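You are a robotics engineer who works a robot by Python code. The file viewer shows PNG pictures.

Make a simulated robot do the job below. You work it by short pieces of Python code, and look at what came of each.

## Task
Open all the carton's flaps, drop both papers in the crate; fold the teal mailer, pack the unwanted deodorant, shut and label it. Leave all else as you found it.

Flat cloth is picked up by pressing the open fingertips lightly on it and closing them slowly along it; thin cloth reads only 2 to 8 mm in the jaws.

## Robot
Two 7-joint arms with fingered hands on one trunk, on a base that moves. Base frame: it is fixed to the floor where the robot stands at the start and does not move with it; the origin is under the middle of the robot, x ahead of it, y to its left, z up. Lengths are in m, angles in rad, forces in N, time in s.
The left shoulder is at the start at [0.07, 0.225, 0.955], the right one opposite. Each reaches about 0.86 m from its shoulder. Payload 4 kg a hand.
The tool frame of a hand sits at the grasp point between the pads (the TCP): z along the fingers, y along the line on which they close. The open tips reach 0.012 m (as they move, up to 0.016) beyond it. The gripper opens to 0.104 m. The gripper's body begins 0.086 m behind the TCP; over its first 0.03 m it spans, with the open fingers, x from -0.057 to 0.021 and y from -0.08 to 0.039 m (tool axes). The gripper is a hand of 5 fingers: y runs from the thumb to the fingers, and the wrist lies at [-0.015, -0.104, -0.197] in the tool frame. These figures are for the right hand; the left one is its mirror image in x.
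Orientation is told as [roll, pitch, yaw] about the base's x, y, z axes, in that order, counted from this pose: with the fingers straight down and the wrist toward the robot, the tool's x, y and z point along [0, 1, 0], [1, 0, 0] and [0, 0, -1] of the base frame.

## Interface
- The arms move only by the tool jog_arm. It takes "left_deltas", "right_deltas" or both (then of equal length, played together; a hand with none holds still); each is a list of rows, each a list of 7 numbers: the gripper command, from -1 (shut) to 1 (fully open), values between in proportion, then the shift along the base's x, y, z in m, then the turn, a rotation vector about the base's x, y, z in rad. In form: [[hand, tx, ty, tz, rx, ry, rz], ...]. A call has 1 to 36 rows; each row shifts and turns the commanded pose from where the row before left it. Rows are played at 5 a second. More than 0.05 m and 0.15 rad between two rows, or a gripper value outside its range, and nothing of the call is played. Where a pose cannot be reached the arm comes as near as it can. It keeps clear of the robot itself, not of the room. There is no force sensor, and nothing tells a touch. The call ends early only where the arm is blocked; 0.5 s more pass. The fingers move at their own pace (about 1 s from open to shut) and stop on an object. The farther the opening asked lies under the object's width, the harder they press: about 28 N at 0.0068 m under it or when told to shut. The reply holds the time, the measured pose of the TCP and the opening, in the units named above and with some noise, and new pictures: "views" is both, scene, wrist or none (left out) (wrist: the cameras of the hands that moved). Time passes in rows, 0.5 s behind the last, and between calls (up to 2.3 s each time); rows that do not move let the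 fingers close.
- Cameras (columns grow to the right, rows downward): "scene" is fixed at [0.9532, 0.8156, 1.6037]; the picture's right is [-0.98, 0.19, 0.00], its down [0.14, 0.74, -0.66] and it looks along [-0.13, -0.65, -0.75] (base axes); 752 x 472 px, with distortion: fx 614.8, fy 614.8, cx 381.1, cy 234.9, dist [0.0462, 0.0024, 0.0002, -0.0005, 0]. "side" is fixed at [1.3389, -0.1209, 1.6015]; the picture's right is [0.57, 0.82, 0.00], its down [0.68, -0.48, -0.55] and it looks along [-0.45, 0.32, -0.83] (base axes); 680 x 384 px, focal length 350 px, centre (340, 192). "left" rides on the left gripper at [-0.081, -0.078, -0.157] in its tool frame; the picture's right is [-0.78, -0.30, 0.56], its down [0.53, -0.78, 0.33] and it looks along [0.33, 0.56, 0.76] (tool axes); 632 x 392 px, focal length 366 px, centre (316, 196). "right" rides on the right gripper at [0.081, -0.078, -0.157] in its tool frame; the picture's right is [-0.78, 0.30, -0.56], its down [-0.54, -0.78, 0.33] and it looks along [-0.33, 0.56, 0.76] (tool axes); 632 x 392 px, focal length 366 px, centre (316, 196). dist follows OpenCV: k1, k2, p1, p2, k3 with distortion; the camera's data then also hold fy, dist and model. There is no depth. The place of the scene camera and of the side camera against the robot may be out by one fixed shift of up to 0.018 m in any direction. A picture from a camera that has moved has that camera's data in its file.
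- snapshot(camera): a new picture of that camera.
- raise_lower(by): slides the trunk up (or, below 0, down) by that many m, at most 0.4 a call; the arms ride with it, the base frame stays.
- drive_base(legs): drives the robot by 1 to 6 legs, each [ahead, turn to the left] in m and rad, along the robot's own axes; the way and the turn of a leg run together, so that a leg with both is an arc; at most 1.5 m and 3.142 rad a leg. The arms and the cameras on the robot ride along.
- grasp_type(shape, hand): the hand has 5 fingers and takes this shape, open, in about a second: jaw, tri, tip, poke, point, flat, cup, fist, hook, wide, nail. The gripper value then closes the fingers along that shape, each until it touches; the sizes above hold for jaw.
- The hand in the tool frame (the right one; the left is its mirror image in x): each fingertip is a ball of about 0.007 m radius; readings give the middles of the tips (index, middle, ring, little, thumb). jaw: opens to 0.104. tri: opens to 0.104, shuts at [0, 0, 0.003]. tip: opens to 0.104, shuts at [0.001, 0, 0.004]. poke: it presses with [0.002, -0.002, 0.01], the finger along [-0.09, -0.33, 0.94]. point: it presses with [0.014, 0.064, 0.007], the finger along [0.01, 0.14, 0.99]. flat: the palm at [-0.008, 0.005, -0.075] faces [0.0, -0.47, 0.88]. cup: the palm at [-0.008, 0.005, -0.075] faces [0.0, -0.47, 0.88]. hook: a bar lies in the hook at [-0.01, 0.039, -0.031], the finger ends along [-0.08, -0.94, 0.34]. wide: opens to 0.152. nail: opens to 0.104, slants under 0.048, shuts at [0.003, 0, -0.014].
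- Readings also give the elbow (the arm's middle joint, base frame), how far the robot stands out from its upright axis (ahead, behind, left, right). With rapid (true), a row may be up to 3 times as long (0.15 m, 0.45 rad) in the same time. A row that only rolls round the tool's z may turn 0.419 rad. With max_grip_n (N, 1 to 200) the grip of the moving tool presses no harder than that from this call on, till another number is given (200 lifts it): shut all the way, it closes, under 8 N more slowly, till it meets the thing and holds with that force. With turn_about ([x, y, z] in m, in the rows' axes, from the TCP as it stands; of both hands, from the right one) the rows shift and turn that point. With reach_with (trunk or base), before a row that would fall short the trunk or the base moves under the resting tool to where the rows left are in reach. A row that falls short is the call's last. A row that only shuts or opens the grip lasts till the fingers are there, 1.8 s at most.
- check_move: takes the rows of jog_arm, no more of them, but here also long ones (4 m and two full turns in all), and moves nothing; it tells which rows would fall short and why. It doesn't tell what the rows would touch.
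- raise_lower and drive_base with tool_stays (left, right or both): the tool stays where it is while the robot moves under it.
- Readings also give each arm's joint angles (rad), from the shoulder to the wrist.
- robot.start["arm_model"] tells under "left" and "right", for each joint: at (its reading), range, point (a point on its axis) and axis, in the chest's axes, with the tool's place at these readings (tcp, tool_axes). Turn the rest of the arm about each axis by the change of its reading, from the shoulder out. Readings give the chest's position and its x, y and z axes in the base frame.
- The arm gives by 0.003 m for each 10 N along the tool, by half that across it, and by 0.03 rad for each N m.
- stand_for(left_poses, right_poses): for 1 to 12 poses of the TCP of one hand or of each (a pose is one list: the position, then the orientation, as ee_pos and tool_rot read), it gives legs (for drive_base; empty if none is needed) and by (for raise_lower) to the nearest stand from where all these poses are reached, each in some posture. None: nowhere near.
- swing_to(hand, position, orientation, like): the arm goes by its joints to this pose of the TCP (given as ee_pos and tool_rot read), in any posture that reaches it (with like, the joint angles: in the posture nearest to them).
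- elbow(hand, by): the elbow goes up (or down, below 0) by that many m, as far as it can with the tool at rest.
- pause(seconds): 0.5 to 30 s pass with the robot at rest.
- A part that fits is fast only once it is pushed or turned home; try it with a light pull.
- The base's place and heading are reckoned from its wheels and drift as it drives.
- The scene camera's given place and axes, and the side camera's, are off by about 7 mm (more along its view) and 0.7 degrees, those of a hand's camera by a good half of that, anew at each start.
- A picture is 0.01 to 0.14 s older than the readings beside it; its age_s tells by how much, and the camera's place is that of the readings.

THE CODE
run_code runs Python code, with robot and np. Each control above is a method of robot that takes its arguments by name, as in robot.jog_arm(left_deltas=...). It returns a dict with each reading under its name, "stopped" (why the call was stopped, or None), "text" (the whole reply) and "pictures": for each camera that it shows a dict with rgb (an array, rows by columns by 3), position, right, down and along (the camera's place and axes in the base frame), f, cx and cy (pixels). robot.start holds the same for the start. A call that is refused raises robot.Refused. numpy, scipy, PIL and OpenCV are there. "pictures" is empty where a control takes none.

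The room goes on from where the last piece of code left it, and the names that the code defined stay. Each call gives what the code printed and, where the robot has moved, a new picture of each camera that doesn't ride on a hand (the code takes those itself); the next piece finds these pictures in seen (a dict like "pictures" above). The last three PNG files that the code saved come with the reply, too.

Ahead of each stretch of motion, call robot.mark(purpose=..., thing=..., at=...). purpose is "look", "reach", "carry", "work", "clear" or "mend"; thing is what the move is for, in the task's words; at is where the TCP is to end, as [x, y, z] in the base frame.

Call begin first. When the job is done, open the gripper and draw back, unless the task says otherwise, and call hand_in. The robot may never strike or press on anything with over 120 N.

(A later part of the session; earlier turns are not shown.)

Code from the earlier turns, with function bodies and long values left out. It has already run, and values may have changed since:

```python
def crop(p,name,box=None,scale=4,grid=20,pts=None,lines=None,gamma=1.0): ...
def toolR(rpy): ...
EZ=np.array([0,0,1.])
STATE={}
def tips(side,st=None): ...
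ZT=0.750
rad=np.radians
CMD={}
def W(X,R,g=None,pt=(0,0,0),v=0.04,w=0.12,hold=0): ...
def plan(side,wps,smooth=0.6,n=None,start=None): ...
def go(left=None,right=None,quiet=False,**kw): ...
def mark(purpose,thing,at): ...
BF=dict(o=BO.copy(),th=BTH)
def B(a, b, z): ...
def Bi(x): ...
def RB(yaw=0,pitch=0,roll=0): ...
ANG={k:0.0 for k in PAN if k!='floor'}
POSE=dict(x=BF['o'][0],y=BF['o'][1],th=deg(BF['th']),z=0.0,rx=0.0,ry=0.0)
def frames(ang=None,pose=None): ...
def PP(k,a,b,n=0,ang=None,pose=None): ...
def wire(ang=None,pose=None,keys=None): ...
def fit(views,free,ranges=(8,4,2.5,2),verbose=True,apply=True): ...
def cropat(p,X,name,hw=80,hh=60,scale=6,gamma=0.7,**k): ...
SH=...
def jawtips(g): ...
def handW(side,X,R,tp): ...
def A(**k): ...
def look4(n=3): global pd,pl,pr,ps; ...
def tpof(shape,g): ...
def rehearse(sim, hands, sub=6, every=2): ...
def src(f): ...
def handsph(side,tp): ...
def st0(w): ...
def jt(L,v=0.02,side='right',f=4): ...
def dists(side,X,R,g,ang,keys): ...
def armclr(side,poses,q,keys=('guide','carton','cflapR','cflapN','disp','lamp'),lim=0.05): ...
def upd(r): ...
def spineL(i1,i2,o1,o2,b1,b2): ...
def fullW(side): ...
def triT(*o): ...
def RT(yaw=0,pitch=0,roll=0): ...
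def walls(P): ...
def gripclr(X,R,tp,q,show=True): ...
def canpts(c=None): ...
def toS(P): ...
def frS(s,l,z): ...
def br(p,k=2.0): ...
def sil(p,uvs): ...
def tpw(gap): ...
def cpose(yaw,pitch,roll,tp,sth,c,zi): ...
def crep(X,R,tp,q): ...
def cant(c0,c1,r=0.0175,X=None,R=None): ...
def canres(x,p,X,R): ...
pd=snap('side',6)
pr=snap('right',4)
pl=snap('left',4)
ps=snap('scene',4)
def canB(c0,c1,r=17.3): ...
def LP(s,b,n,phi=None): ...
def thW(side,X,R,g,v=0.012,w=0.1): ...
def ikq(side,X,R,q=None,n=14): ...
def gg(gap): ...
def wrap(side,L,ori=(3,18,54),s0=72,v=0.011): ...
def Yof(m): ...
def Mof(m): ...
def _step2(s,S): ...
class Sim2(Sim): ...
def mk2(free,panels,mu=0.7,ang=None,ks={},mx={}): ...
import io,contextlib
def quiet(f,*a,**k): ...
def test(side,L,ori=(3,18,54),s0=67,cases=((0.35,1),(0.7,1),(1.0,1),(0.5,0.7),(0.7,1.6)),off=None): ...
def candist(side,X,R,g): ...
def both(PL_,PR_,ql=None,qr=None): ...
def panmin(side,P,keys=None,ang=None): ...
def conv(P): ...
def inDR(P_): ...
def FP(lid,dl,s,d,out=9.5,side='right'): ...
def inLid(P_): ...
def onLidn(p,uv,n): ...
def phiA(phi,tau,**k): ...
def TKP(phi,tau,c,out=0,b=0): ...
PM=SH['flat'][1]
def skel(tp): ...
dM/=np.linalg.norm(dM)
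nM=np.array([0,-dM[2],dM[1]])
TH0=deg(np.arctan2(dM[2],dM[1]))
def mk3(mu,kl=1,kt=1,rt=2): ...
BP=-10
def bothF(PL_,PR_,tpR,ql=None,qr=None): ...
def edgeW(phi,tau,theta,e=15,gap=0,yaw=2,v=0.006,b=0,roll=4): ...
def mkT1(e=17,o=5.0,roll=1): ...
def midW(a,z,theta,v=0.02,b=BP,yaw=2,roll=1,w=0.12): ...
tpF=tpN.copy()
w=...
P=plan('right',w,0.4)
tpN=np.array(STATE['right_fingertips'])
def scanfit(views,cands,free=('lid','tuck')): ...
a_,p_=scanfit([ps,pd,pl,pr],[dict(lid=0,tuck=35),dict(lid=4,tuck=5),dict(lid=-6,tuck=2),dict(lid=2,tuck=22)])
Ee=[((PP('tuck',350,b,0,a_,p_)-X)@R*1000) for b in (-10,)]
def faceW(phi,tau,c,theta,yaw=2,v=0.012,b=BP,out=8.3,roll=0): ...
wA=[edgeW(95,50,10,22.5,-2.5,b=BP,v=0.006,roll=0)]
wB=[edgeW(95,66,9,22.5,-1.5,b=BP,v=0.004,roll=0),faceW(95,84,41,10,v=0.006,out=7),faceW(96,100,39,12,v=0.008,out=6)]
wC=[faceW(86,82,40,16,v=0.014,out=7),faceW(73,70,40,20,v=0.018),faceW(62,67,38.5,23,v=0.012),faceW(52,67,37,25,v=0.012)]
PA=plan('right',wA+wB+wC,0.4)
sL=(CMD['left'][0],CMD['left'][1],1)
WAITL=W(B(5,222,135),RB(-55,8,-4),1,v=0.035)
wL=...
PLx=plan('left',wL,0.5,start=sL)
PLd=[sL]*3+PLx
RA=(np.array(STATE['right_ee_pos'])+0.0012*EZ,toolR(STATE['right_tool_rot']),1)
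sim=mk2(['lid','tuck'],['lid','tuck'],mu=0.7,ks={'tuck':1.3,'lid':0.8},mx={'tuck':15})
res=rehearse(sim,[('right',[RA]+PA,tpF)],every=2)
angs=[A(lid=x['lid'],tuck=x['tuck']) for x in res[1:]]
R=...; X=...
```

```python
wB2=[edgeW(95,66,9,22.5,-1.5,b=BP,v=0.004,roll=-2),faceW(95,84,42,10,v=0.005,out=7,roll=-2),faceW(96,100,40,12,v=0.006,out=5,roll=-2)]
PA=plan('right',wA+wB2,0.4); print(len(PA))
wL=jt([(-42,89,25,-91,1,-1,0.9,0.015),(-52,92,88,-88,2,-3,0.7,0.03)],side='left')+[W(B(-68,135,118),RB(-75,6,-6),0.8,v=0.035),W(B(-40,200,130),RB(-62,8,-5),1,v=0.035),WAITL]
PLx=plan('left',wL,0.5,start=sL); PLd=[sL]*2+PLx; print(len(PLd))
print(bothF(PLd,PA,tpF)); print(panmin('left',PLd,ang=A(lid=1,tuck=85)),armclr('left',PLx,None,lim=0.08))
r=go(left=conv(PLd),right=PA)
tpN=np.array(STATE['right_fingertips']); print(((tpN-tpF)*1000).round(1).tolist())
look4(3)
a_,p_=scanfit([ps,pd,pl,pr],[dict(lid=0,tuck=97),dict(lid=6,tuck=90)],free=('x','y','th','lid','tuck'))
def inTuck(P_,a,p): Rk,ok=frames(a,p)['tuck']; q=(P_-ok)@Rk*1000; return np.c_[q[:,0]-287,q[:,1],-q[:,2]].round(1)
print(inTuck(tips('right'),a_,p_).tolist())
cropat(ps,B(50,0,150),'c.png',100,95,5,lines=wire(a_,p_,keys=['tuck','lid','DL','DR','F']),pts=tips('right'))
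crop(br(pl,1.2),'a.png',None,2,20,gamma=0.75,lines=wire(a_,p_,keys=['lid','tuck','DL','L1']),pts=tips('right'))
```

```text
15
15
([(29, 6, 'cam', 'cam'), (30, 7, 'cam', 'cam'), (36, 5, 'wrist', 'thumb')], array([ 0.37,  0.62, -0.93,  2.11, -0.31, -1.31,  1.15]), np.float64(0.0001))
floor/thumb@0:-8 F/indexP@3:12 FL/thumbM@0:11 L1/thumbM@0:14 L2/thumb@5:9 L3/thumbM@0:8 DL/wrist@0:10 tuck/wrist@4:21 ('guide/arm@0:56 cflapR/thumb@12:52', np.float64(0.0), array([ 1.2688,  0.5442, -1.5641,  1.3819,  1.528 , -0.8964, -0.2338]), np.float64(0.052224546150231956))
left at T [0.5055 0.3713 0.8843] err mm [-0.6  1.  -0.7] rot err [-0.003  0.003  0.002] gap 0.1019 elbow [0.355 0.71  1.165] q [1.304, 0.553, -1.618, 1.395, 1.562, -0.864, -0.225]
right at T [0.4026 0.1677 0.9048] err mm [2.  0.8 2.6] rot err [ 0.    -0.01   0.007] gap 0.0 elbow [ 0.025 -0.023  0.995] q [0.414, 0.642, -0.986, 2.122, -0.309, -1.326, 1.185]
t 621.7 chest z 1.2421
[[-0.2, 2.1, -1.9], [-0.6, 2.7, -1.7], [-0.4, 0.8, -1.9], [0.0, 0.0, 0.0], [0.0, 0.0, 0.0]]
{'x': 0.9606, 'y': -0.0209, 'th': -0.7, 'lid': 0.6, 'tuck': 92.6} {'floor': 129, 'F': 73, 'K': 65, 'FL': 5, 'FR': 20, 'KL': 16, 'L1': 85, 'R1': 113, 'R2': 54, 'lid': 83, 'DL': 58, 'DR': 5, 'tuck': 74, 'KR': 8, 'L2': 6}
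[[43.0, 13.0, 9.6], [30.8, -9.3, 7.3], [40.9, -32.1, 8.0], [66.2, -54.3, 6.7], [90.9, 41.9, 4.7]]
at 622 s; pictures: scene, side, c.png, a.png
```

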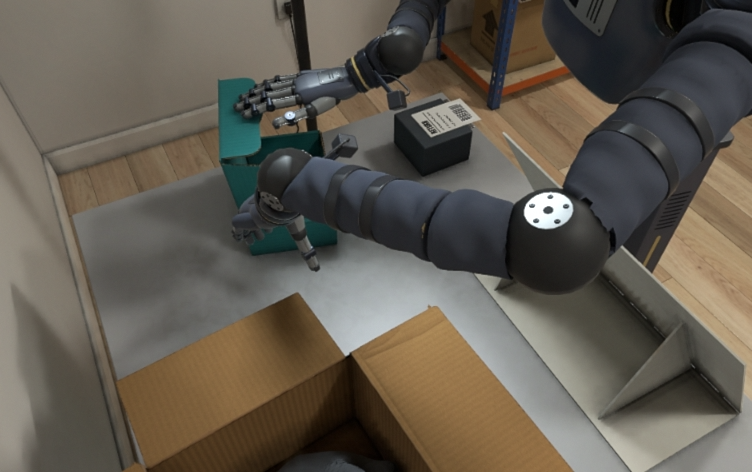

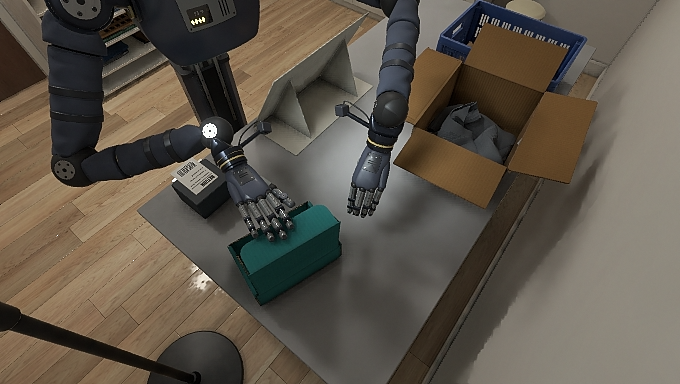

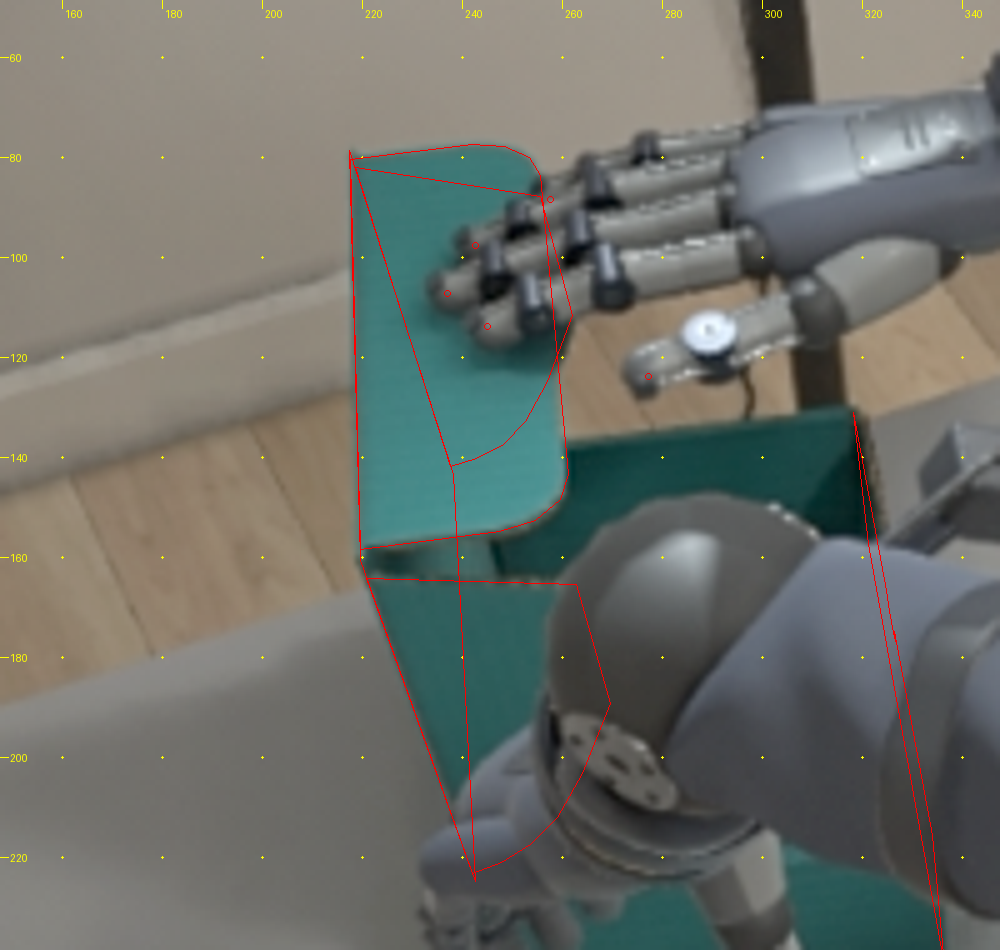

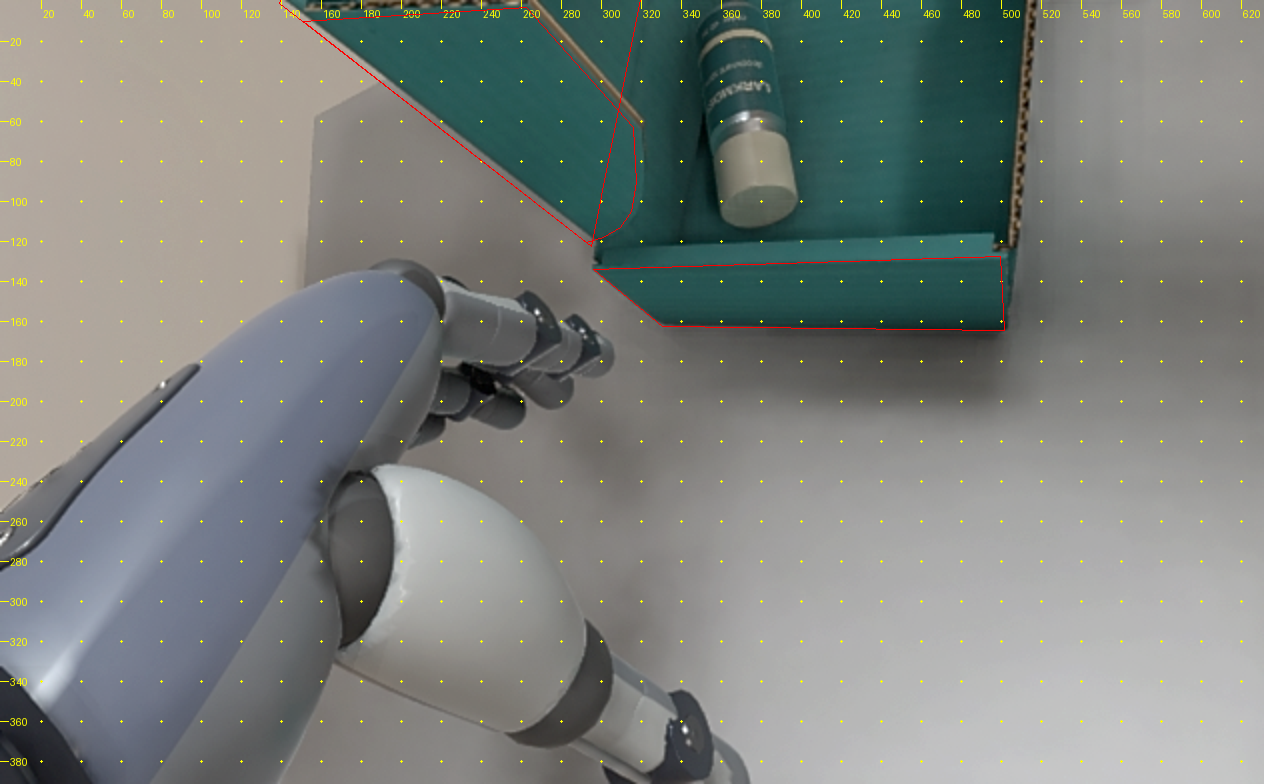

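```python
ANG.update(a_); POSE.update(p_); BF['o']=np.array([POSE['x'],POSE['y'],ZT]); BF['th']=rad(POSE['th'])
wC=[faceW(86,82,31,14,v=0.012,out=6,roll=-2),faceW(74,70,31,19,v=0.018,out=7,roll=-1),faceW(63,66,30,23,v=0.012,out=7.5),faceW(51,65,29,25,v=0.011,out=7.5)]
PC=plan('right',wC,0.4); print(len(PC))
RA=(np.array(STATE['right_ee_pos']),toolR(STATE['right_tool_rot']),1)
for kt,kl in ((1.3,0.8),(1.0,1.0)):
    sim=mk2(['lid','tuck'],['lid','tuck'],mu=0.7,ks={'tuck':kt,'lid':kl},mx={'tuck':93}); sim.rest={**sim.rest,'lid':-10.,'tuck':45.}
    res=rehearse(sim,[('right',[RA]+PC,tpN)],every=3)
print(bothF([tuple(CMD['left'][:2])+(1,)],PC,tpF))
mark('work','teal mailer: lid',PC[-1][0])
r=go(right=PC)
tpN=np.array(STATE['right_fingertips']); print(((tpN-tpF)*1000).round(1).tolist())
look4(3)
a_,p_=scanfit([ps,pd,pl,pr],[dict(lid=44,tuck=62),dict(lid=32,tuck=85)],free=('x','y','th','lid','tuck'))
print(inTuck(tips('right'),a_,p_).tolist())
cropat(pd,B(20,0,120),'c.png',75,60,7,lines=wire(a_,p_,keys=['tuck','lid','DL','DR','F']),pts=tips('right'))
crop(br(pl,1.2),'a.png',None,2,20,gamma=0.75,lines=wire(a_,p_,keys=['lid','tuck','DL','L1']),pts=tips('right'))
crop(br(pr,1.2),'b.png',None,2,20,gamma=0.75)
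```

```text
11
0 lid 9 tuck 84 | F [ 2  0 -7] tuck/Rmiddle 1, tuck/Rlittle 3, tuck/Rthumb 3
3 lid 20 tuck 63 | F [ 0  0 -2] tuck/RlittleM 0, tuck/Rlittle 1, tuck/Rthumb 2
6 lid 32 tuck 52 | F [-1  0 -1] tuck/Rlittle 1
9 lid 42 tuck 50 | F [ 0  0 -2] tuck/Rmiddle 2
11 lid 46 tuck 48 | F [-1  0 -1] tuck/Rmiddle 1
rest {'lid': 15, 'tuck': 45}
0 lid 9 tuck 85 | F [ 1  0 -5] tuck/Rmiddle 1, tuck/Rlittle 3, tuck/Rthumb 1
3 lid 20 tuck 63 | F [ 0  0 -2] tuck/RlittleM 0, tuck/Rlittle 1, tuck/Rthumb 0
6 lid 30 tuck 55 | F [-1  0 -1] tuck/Rmiddle 1, tuck/Rlittle 1
9 lid 41 tuck 53 | F [ 0  0 -2] tuck/Rmiddle 2
11 lid 46 tuck 51 | F [ 0  0 -2] tuck/Rmiddle 2
rest {'lid': 14, 'tuck': 45}
([(129, 0, 'palm', 'thumb'), (131, 1, 'palm', 'thumb'), (135, 2, 'palm', 'thumb')], array([ 0.24,  0.66, -0.95,  2.37, -0.2 , -1.54,  1.13]), np.float64(0.0001))
right at T [0.2988 0.2    0.8917] err mm [ 1.9 -0.3  1.2] rot err [-0.001 -0.004  0.002] gap 0.0958 elbow [-0.012 -0.027  0.989] q [0.288, 0.684, -1.0, 2.368, -0.182, -1.55, 1.169]
t 624.5 chest z 1.2415
[[0.4, -1.4, 1.9], [0.1, 0.2, -0.8], [-1.0, -1.4, 0.1], [0.0, 0.0, 0.0], [0.0, 0.0, 0.0]]
{'x': 0.9598, 'y': -0.0207, 'th': -1.1, 'lid': 41.0, 'tuck': 67.8} {'floor': 163, 'F': 75, 'K': 100, 'FL': 5, 'FR': 14, 'KL': 16, 'KR': 9, 'L1': 109, 'R1': 95, 'lid': 94, 'DR': 22, 'tuck': 76, 'L2': 28, 'R2': 31, 'DL': 22}
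[[41.7, 12.2, 13.1], [31.0, -9.7, 7.5], [39.0, -34.0, 11.3], [59.4, -55.9, 23.7], [82.5, 39.9, 36.4]]
at 624 s; pictures: scene, side, c.png, a.png, b.png
```

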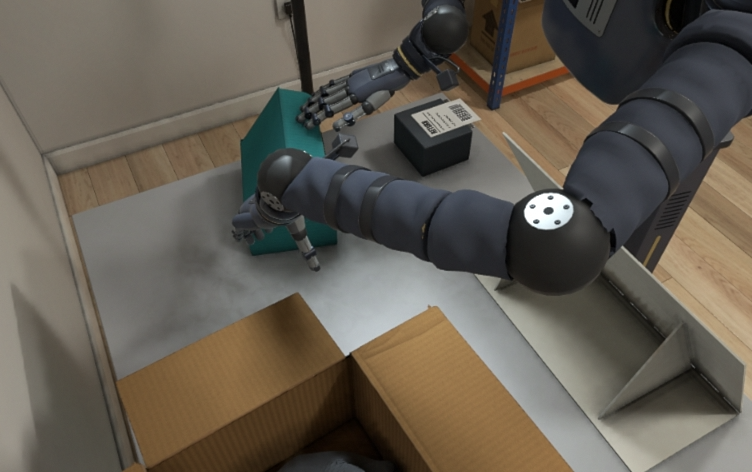

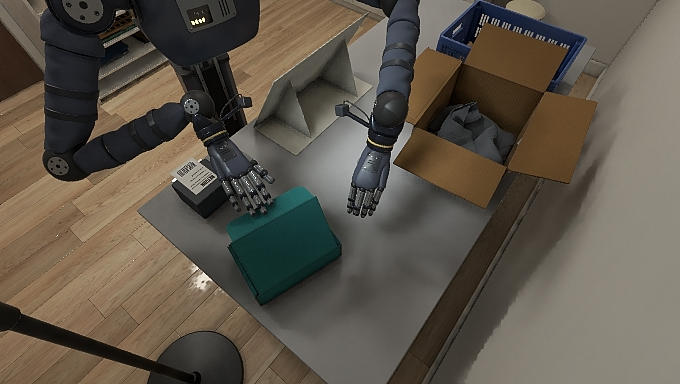

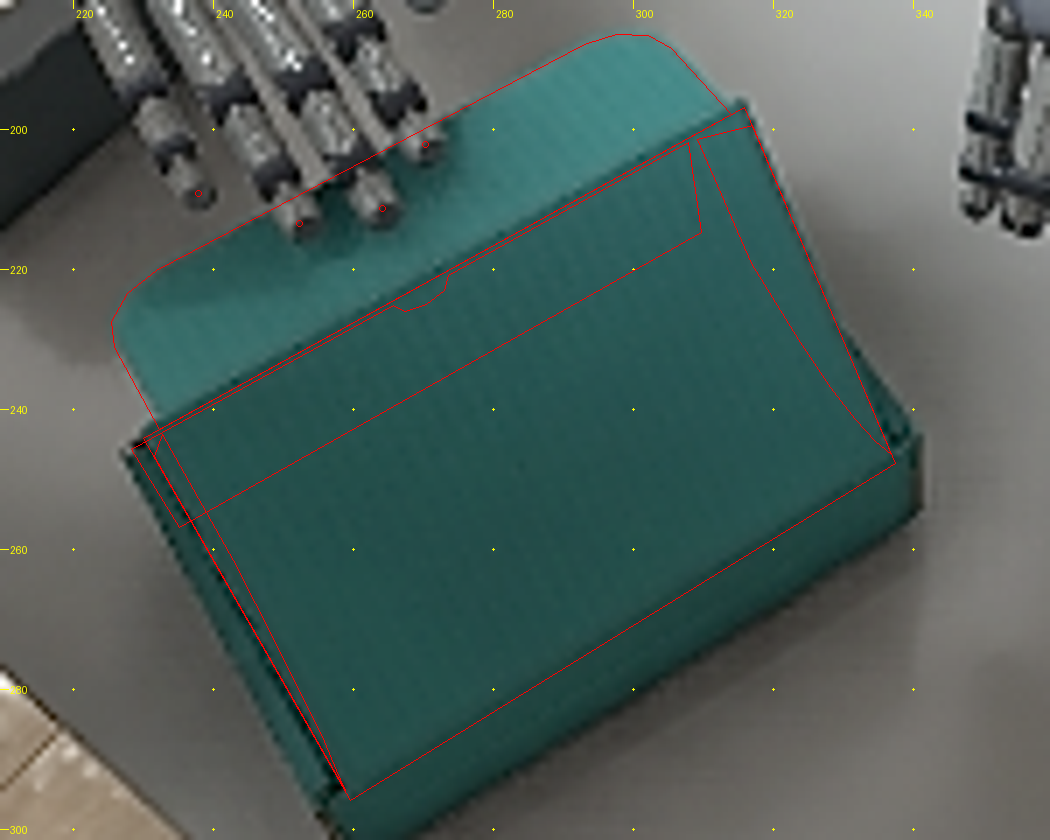

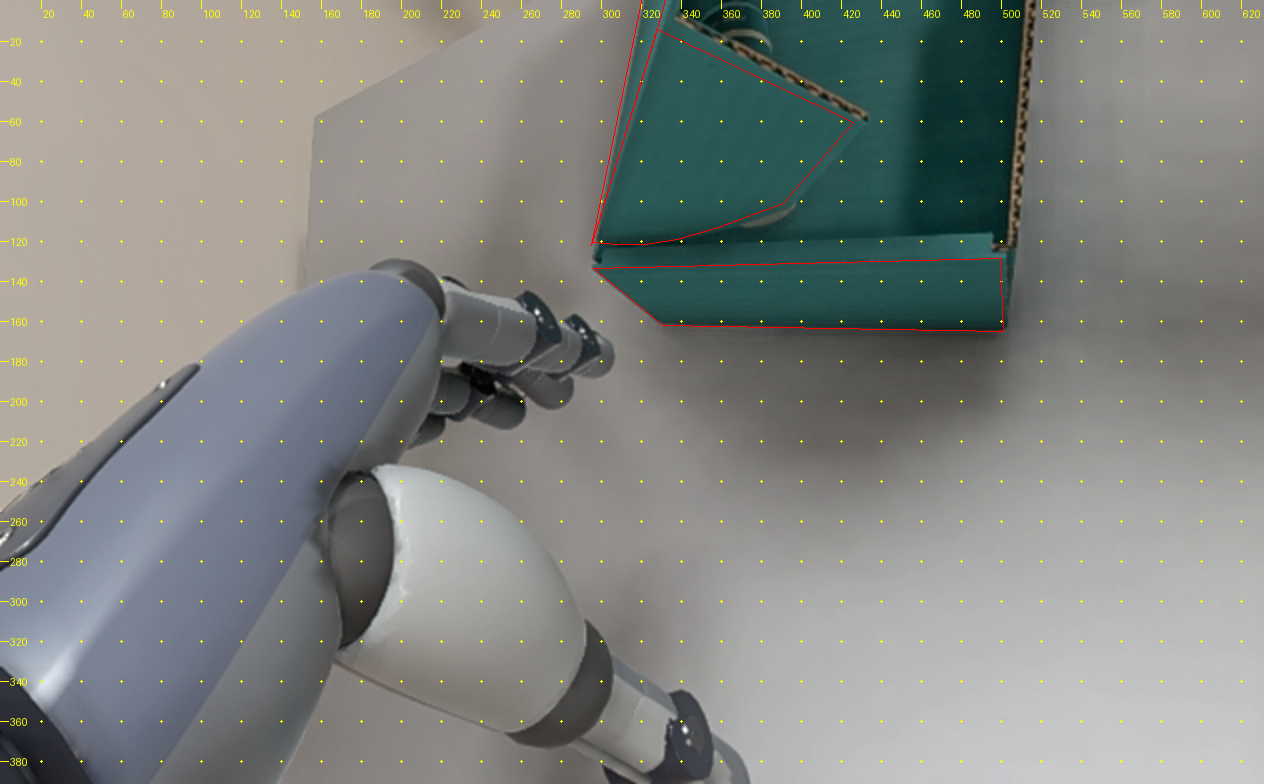

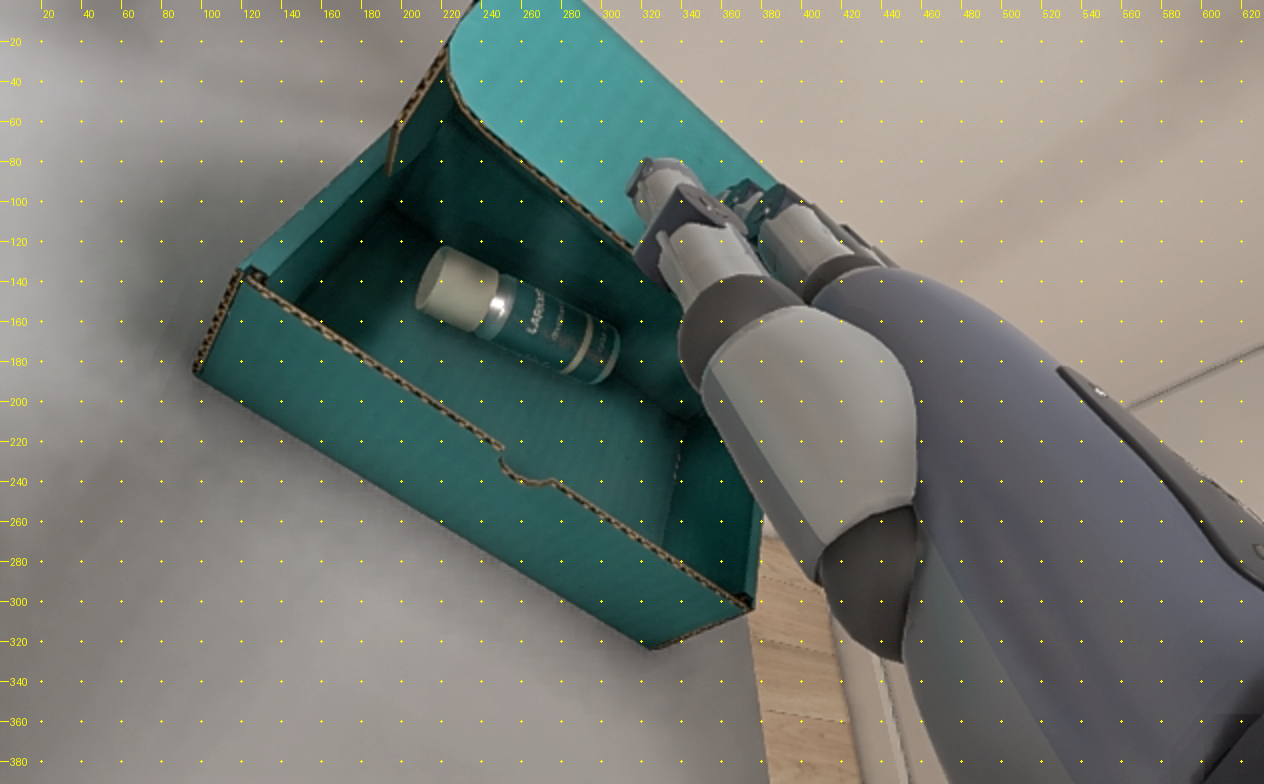

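```python
ANG.update(a_);POSE.update(p_);BF['o']=np.array([POSE['x'],POSE['y'],ZT]);BF['th']=rad(POSE['th'])
look4(4)
from PIL import Image
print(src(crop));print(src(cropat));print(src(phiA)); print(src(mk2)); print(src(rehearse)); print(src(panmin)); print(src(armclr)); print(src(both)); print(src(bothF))
cropat(ps,B(0,0,90),'s1.png',110,90,5)
cropat(pd,B(0,0,90),'s2.png',70,60,7)
Image.fromarray(np.clip(pl['rgb'],0,255).astype(np.uint8)).resize((1264,784)).save('s3.png')
```

```text
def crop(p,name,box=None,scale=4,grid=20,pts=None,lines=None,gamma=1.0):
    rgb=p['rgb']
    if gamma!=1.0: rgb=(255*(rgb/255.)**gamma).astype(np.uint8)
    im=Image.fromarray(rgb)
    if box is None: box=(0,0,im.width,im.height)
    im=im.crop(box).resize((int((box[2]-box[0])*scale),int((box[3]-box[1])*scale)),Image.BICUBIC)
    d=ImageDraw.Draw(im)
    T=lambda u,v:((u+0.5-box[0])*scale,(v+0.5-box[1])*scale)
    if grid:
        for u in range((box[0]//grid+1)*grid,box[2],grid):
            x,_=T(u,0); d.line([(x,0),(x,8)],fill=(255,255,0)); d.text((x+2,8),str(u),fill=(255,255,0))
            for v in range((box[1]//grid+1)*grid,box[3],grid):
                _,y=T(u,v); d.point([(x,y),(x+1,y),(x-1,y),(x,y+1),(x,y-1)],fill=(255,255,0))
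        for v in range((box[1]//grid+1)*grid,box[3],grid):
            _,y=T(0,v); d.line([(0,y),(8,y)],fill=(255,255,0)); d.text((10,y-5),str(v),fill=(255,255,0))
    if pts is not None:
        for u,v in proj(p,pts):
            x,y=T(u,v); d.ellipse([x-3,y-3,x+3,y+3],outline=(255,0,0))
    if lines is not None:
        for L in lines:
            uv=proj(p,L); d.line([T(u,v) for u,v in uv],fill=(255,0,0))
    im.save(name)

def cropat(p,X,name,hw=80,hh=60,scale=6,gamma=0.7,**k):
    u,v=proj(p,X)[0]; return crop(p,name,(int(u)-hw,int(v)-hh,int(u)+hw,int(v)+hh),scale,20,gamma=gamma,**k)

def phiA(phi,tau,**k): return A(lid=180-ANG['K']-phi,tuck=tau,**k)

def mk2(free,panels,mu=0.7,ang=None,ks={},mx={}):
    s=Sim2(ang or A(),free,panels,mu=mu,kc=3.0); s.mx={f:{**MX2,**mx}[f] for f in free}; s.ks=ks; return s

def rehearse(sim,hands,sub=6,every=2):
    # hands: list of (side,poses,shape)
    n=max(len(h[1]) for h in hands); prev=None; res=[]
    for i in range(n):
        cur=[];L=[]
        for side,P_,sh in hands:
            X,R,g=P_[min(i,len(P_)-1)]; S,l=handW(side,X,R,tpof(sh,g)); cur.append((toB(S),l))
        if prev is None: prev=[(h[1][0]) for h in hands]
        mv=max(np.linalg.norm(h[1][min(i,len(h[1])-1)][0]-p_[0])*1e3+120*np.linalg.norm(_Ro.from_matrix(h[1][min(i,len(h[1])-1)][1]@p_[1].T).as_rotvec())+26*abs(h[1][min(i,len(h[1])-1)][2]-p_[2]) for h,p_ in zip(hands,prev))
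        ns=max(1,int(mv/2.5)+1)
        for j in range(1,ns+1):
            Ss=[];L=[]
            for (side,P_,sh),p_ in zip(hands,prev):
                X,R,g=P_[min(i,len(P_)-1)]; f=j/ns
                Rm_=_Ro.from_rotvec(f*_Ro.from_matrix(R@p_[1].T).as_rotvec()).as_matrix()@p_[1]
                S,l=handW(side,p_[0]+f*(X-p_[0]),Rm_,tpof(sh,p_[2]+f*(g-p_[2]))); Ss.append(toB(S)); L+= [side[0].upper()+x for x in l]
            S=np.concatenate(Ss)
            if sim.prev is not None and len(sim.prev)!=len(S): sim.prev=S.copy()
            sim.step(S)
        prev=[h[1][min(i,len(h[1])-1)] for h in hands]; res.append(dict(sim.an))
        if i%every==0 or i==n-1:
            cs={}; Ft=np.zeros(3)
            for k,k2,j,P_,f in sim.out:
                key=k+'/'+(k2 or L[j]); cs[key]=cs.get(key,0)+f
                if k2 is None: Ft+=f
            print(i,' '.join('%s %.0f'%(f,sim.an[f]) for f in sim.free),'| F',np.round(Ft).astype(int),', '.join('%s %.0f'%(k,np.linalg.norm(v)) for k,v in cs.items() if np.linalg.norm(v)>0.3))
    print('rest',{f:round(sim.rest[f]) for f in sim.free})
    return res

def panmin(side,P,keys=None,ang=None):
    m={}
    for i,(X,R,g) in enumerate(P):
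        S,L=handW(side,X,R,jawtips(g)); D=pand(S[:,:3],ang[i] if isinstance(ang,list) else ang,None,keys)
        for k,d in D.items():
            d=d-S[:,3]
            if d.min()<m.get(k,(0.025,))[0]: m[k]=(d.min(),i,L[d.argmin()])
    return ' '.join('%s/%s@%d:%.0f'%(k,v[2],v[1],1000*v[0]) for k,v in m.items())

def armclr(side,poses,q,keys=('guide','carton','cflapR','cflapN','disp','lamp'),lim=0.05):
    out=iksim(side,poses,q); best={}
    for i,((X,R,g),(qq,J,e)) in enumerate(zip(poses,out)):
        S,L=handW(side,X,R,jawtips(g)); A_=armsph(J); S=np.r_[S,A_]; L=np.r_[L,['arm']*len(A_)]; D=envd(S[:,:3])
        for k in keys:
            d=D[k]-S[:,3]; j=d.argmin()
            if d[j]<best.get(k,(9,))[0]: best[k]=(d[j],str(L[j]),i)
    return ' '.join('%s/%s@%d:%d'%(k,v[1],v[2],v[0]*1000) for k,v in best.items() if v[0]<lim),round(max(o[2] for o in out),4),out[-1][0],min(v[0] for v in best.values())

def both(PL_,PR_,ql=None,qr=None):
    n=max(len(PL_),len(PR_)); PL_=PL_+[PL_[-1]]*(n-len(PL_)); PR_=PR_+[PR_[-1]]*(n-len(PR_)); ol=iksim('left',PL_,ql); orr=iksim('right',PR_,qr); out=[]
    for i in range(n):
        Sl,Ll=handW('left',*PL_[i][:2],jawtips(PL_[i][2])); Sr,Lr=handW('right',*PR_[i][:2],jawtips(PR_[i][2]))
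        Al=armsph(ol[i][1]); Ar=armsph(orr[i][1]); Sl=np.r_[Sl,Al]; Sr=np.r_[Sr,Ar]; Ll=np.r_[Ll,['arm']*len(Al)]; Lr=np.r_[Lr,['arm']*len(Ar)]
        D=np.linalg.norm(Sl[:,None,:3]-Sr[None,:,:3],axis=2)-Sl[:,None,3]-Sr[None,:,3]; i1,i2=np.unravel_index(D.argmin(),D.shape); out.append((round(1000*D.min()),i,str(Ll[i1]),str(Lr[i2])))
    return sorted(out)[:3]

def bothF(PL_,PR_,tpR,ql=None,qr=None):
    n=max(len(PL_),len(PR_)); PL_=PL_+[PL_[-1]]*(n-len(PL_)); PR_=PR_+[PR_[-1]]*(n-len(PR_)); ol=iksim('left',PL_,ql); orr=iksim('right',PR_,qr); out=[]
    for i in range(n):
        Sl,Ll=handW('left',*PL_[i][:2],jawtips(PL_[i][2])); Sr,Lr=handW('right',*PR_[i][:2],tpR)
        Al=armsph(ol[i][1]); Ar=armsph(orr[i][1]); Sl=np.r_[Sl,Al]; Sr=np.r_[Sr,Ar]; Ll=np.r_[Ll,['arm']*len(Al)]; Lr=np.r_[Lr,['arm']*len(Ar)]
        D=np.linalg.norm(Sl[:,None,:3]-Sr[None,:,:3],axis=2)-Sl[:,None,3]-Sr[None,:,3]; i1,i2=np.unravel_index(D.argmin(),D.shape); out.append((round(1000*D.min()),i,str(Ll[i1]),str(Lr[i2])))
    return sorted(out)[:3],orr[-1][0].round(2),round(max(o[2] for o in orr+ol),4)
at 624 s; pictures: s1.png, s2.png, s3.png
```

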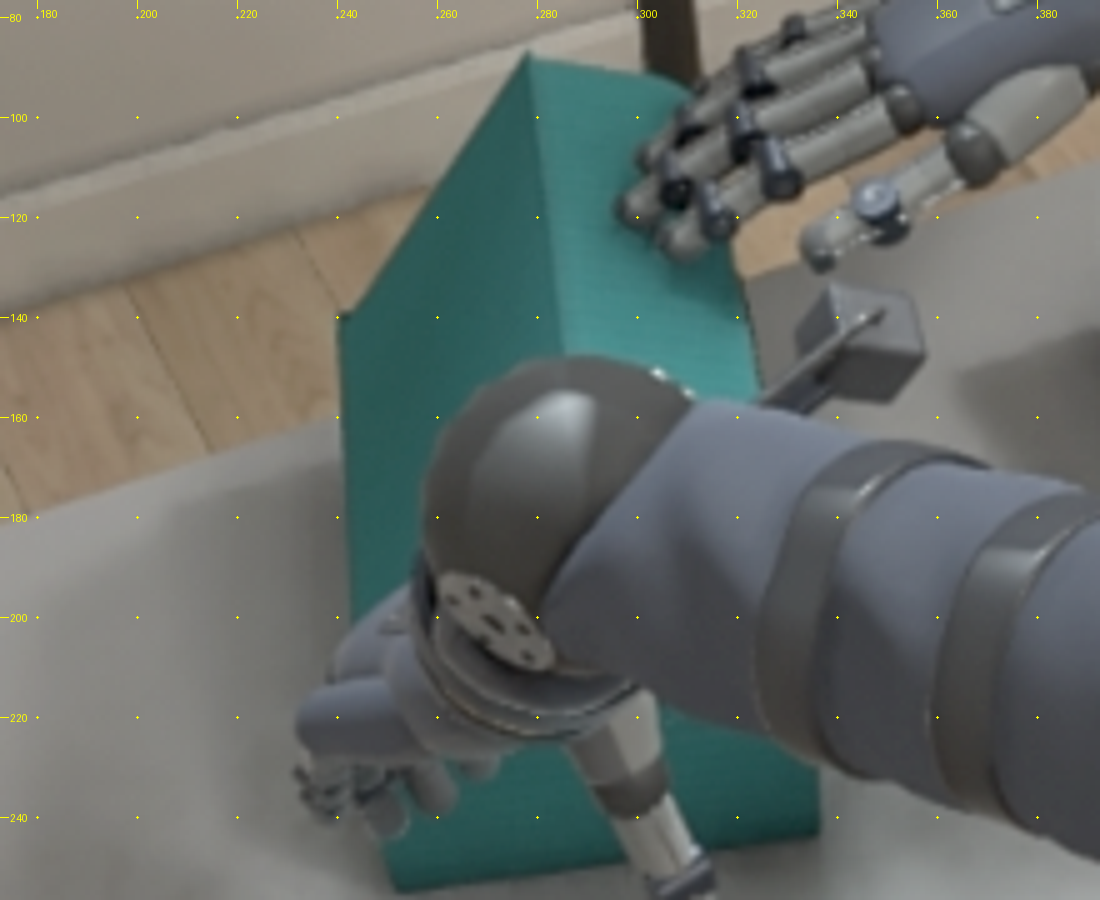

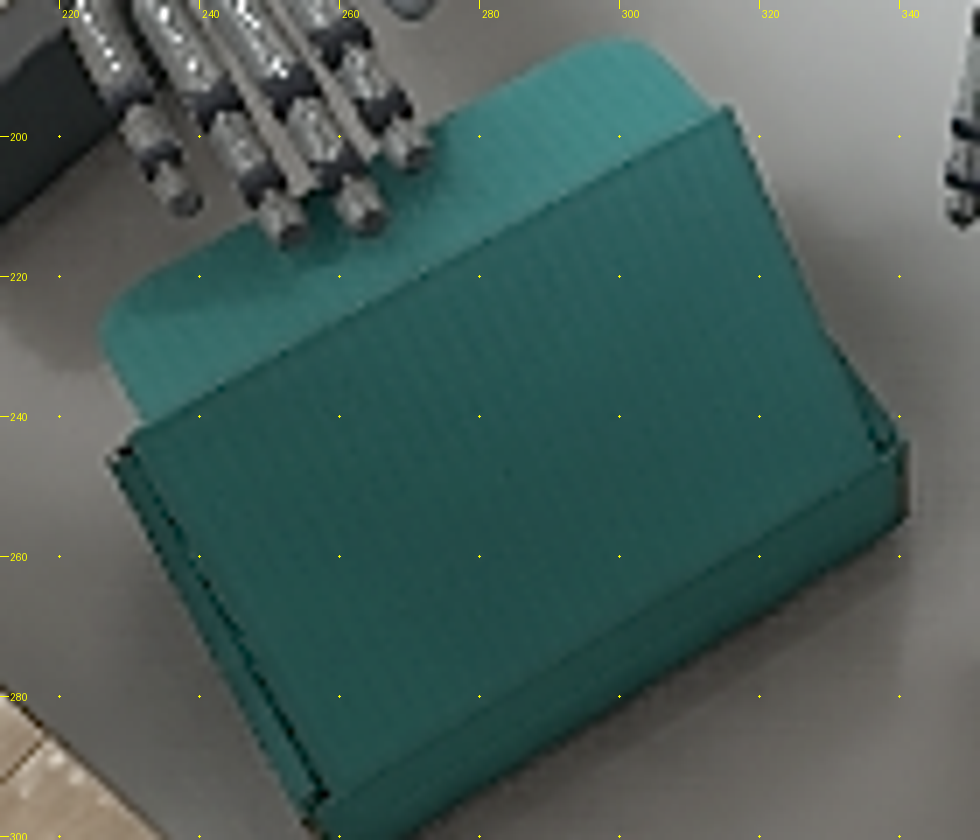

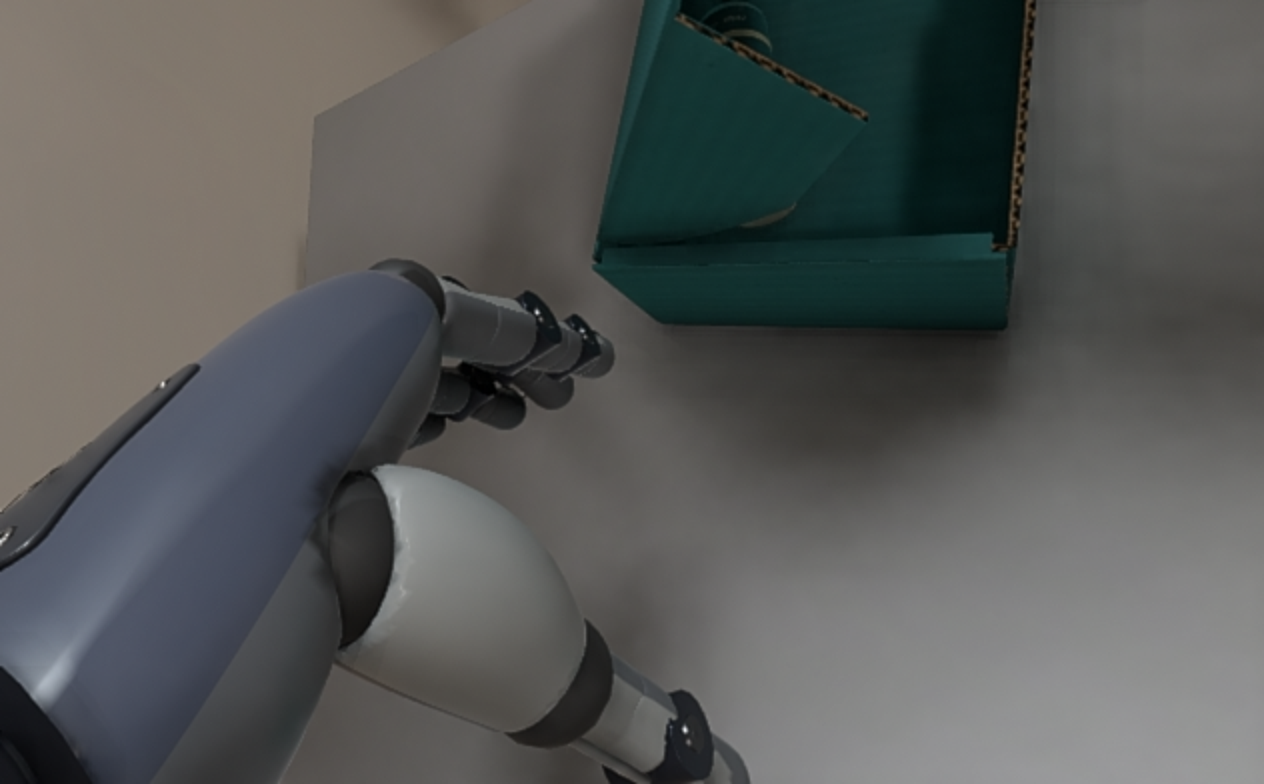

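```python
r=robot.pause(0.5); upd(r)
print(inTuck(tips('right'),ANG,POSE))
print(BP,TH0,PM,dM,nM)
print(Bi(CMD['right'][0]),Bi(CMD['right'][0]+CMD['right'][1]@PM))
for ph,ta in ((53,68),(46,66),(40,65),(28,80),(28,102),(17,102),(8,55)):
    print(ph,ta,Bi(TKP(ph,ta,0)).round(1),Bi(TKP(ph,ta,31,7.5,BP)).round(1),Bi(TKP(ph,ta,63)).round(1))
crop(br(pr,1.6),'s1.png',None,2,0,lines=wire(keys=['tuck','F','lid']))
```

```text
Traceback (most recent call last):
  File "code390", line 1, in <module>
    r=robot.pause(0.5); upd(r)
TypeError: Robot.__getattr__.<locals>.call() takes 0 positional arguments but 1 was given
at 624 s; pictures: none, as the robot has not moved
```

```python
r=robot.pause(seconds=0.5); upd(r)
print(inTuck(tips('right'),ANG,POSE))
print(BP,TH0,PM,dM,nM)
print(Bi(CMD['right'][0]),Bi(CMD['right'][0]+CMD['right'][1]@PM))
for ph,ta in ((53,68),(46,66),(40,65),(28,80),(28,102),(17,102),(8,55)):
    print(ph,ta,Bi(TKP(ph,ta,0)).round(1),Bi(TKP(ph,ta,31,7.5,BP)).round(1),Bi(TKP(ph,ta,63)).round(1))
crop(br(pr,1.6),'s1.png',None,2,0,lines=wire(keys=['tuck','F','lid']))
```

```text
[[ 41.9  12.4  13. ]
 [ 30.8 -10.3   7.7]
 [ 39.2 -33.8  11.2]
 [ 59.6 -55.7  23.6]
 [ 82.7  40.1  36.4]]
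-10 37.161353103146865 [-0.0108  0.1065 -0.0195] [-0.0085  0.7969  0.604 ] [ 0.     -0.604   0.7969]
[-141.8339   -3.7437  140.4746] [-41.4717 -10.4119 181.9728]
53 68 [ -8.4  -0.  184.8] [-40.3 -10.  184. ] [-69.2  -0.  168.5]
46 66 [-21.9   0.  173.3] [-53.5 -10.  169.8] [-81.1   0.  151.8]
40 65 [-32.2  -0.  162.2] [-63.5 -10.  155.9] [-89.3  -0.  135.6]
28 80 [-49.2   0.  137.1] [-74.1 -10.  117.3] [-87.9   0.   87.5]
28 102 [-49.2  -0.  137.1] [-64.9 -10.  109.4] [-66.5  -0.   76.5]
17 102 [-59.8   0.  111.4] [-70.  -10.   81.2] [-65.3   0.   48.7]
8 55 [-64.7  -0.   89.2] [-91.3 -10.   71.6] [-107.7   -0.    43.1]
at 625 s; pictures: scene, side, s1.png
```

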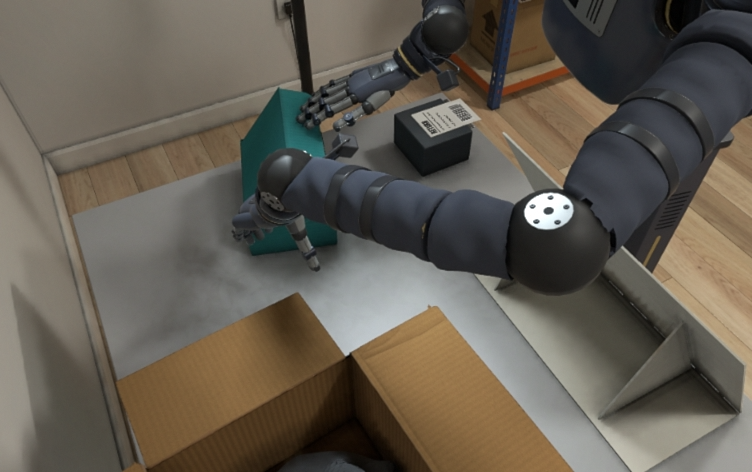

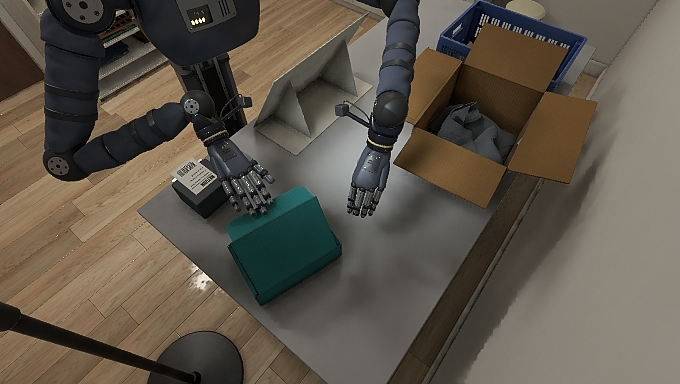

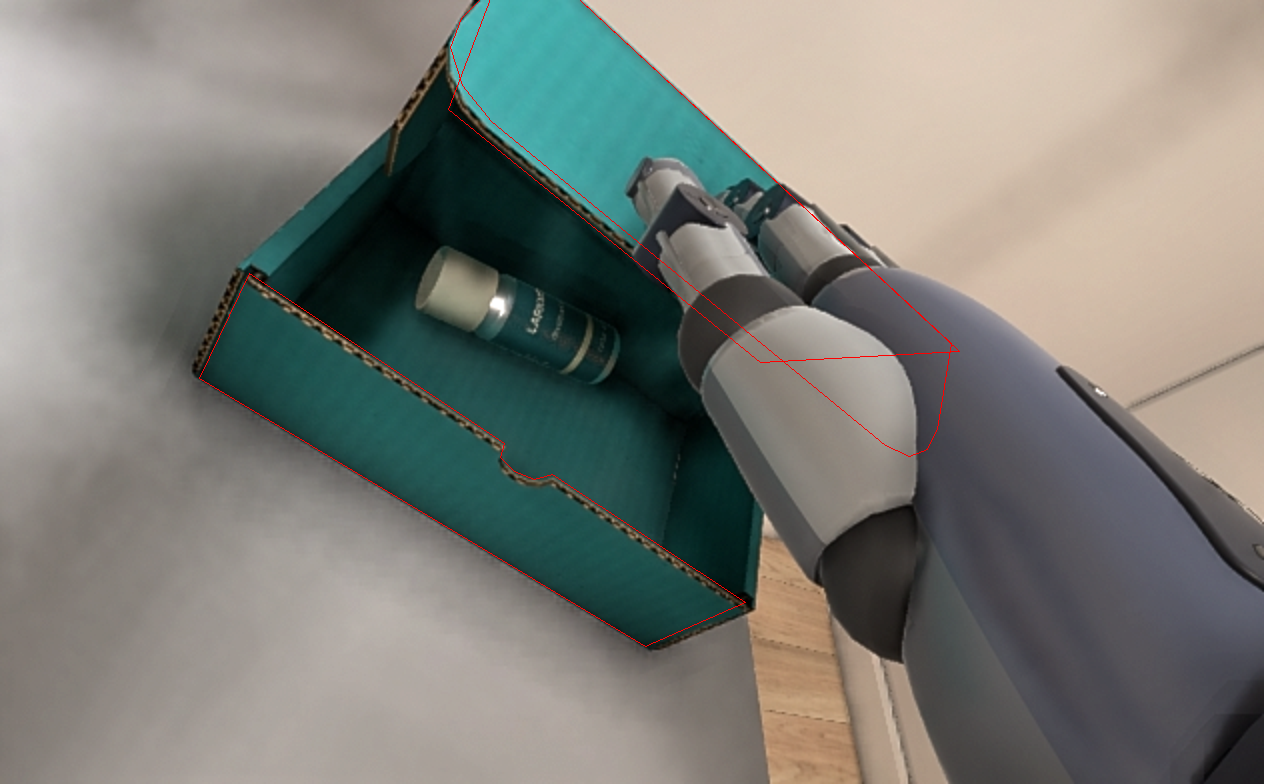

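```python
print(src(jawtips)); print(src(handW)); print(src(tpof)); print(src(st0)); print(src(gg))
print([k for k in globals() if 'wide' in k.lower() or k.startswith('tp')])
print(CMD['left'][2],STATE['left_finger_gap'],Bi(tips('left')).round(1))
```

```text
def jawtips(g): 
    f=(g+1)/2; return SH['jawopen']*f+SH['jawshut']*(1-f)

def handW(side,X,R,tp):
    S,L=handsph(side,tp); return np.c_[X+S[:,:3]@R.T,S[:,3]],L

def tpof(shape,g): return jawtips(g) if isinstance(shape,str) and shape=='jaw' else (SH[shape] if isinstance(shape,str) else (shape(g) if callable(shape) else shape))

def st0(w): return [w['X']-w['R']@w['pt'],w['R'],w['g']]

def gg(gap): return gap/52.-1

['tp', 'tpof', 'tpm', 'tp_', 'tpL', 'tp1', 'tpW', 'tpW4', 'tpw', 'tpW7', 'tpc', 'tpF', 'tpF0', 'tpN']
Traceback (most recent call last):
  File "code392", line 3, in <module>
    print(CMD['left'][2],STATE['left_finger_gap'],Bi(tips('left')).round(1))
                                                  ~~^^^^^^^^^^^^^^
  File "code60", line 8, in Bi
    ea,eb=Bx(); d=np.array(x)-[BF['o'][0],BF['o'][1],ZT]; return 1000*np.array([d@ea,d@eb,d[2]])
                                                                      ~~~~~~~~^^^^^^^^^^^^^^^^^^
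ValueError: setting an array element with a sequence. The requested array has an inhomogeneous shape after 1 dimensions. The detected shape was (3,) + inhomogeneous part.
at 625 s; pictures: none, as the robot has not moved
```

```python
BiN=lambda X:np.array([Bi(x) for x in X]).round(1)
print(CMD['left'][2],STATE['left_finger_gap'],BiN(tips('left')))
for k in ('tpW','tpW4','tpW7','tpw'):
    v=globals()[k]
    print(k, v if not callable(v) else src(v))
print(list(SH)); print(SH['jawopen'])
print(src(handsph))
```

```text
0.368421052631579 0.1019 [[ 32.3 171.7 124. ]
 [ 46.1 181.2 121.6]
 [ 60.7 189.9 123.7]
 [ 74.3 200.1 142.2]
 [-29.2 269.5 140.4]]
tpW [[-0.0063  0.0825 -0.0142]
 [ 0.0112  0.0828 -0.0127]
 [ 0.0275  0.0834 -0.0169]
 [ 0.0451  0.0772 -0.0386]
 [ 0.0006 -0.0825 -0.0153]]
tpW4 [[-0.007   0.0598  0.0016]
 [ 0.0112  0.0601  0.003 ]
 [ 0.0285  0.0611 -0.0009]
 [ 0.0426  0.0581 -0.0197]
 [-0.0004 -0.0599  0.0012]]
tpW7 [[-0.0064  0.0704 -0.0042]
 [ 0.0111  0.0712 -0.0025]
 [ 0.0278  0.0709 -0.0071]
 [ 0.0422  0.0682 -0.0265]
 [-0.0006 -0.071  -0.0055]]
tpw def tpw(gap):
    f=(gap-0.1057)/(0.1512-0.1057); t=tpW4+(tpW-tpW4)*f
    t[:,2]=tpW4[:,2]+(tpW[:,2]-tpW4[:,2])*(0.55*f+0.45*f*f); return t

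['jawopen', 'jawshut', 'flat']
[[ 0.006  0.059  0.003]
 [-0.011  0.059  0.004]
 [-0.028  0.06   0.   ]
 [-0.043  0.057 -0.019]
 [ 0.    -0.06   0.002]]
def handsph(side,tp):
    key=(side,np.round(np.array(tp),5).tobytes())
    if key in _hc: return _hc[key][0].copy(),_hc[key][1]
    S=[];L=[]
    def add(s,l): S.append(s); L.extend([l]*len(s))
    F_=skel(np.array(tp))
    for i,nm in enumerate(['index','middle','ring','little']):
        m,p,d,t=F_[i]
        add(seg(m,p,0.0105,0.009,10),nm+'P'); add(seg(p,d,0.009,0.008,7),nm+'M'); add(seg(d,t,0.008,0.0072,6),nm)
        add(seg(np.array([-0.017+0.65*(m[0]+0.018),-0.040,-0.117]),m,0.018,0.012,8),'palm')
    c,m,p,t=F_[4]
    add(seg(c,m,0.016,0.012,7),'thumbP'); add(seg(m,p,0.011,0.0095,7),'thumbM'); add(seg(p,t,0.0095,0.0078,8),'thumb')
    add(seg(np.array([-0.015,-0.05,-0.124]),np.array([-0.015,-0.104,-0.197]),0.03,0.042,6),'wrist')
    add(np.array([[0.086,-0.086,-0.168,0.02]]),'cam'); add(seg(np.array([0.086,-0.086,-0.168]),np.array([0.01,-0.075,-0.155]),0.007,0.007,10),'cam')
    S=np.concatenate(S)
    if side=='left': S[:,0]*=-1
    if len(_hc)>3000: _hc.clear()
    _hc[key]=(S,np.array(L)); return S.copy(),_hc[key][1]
at 625 s; pictures: none, as the robot has not moved
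```

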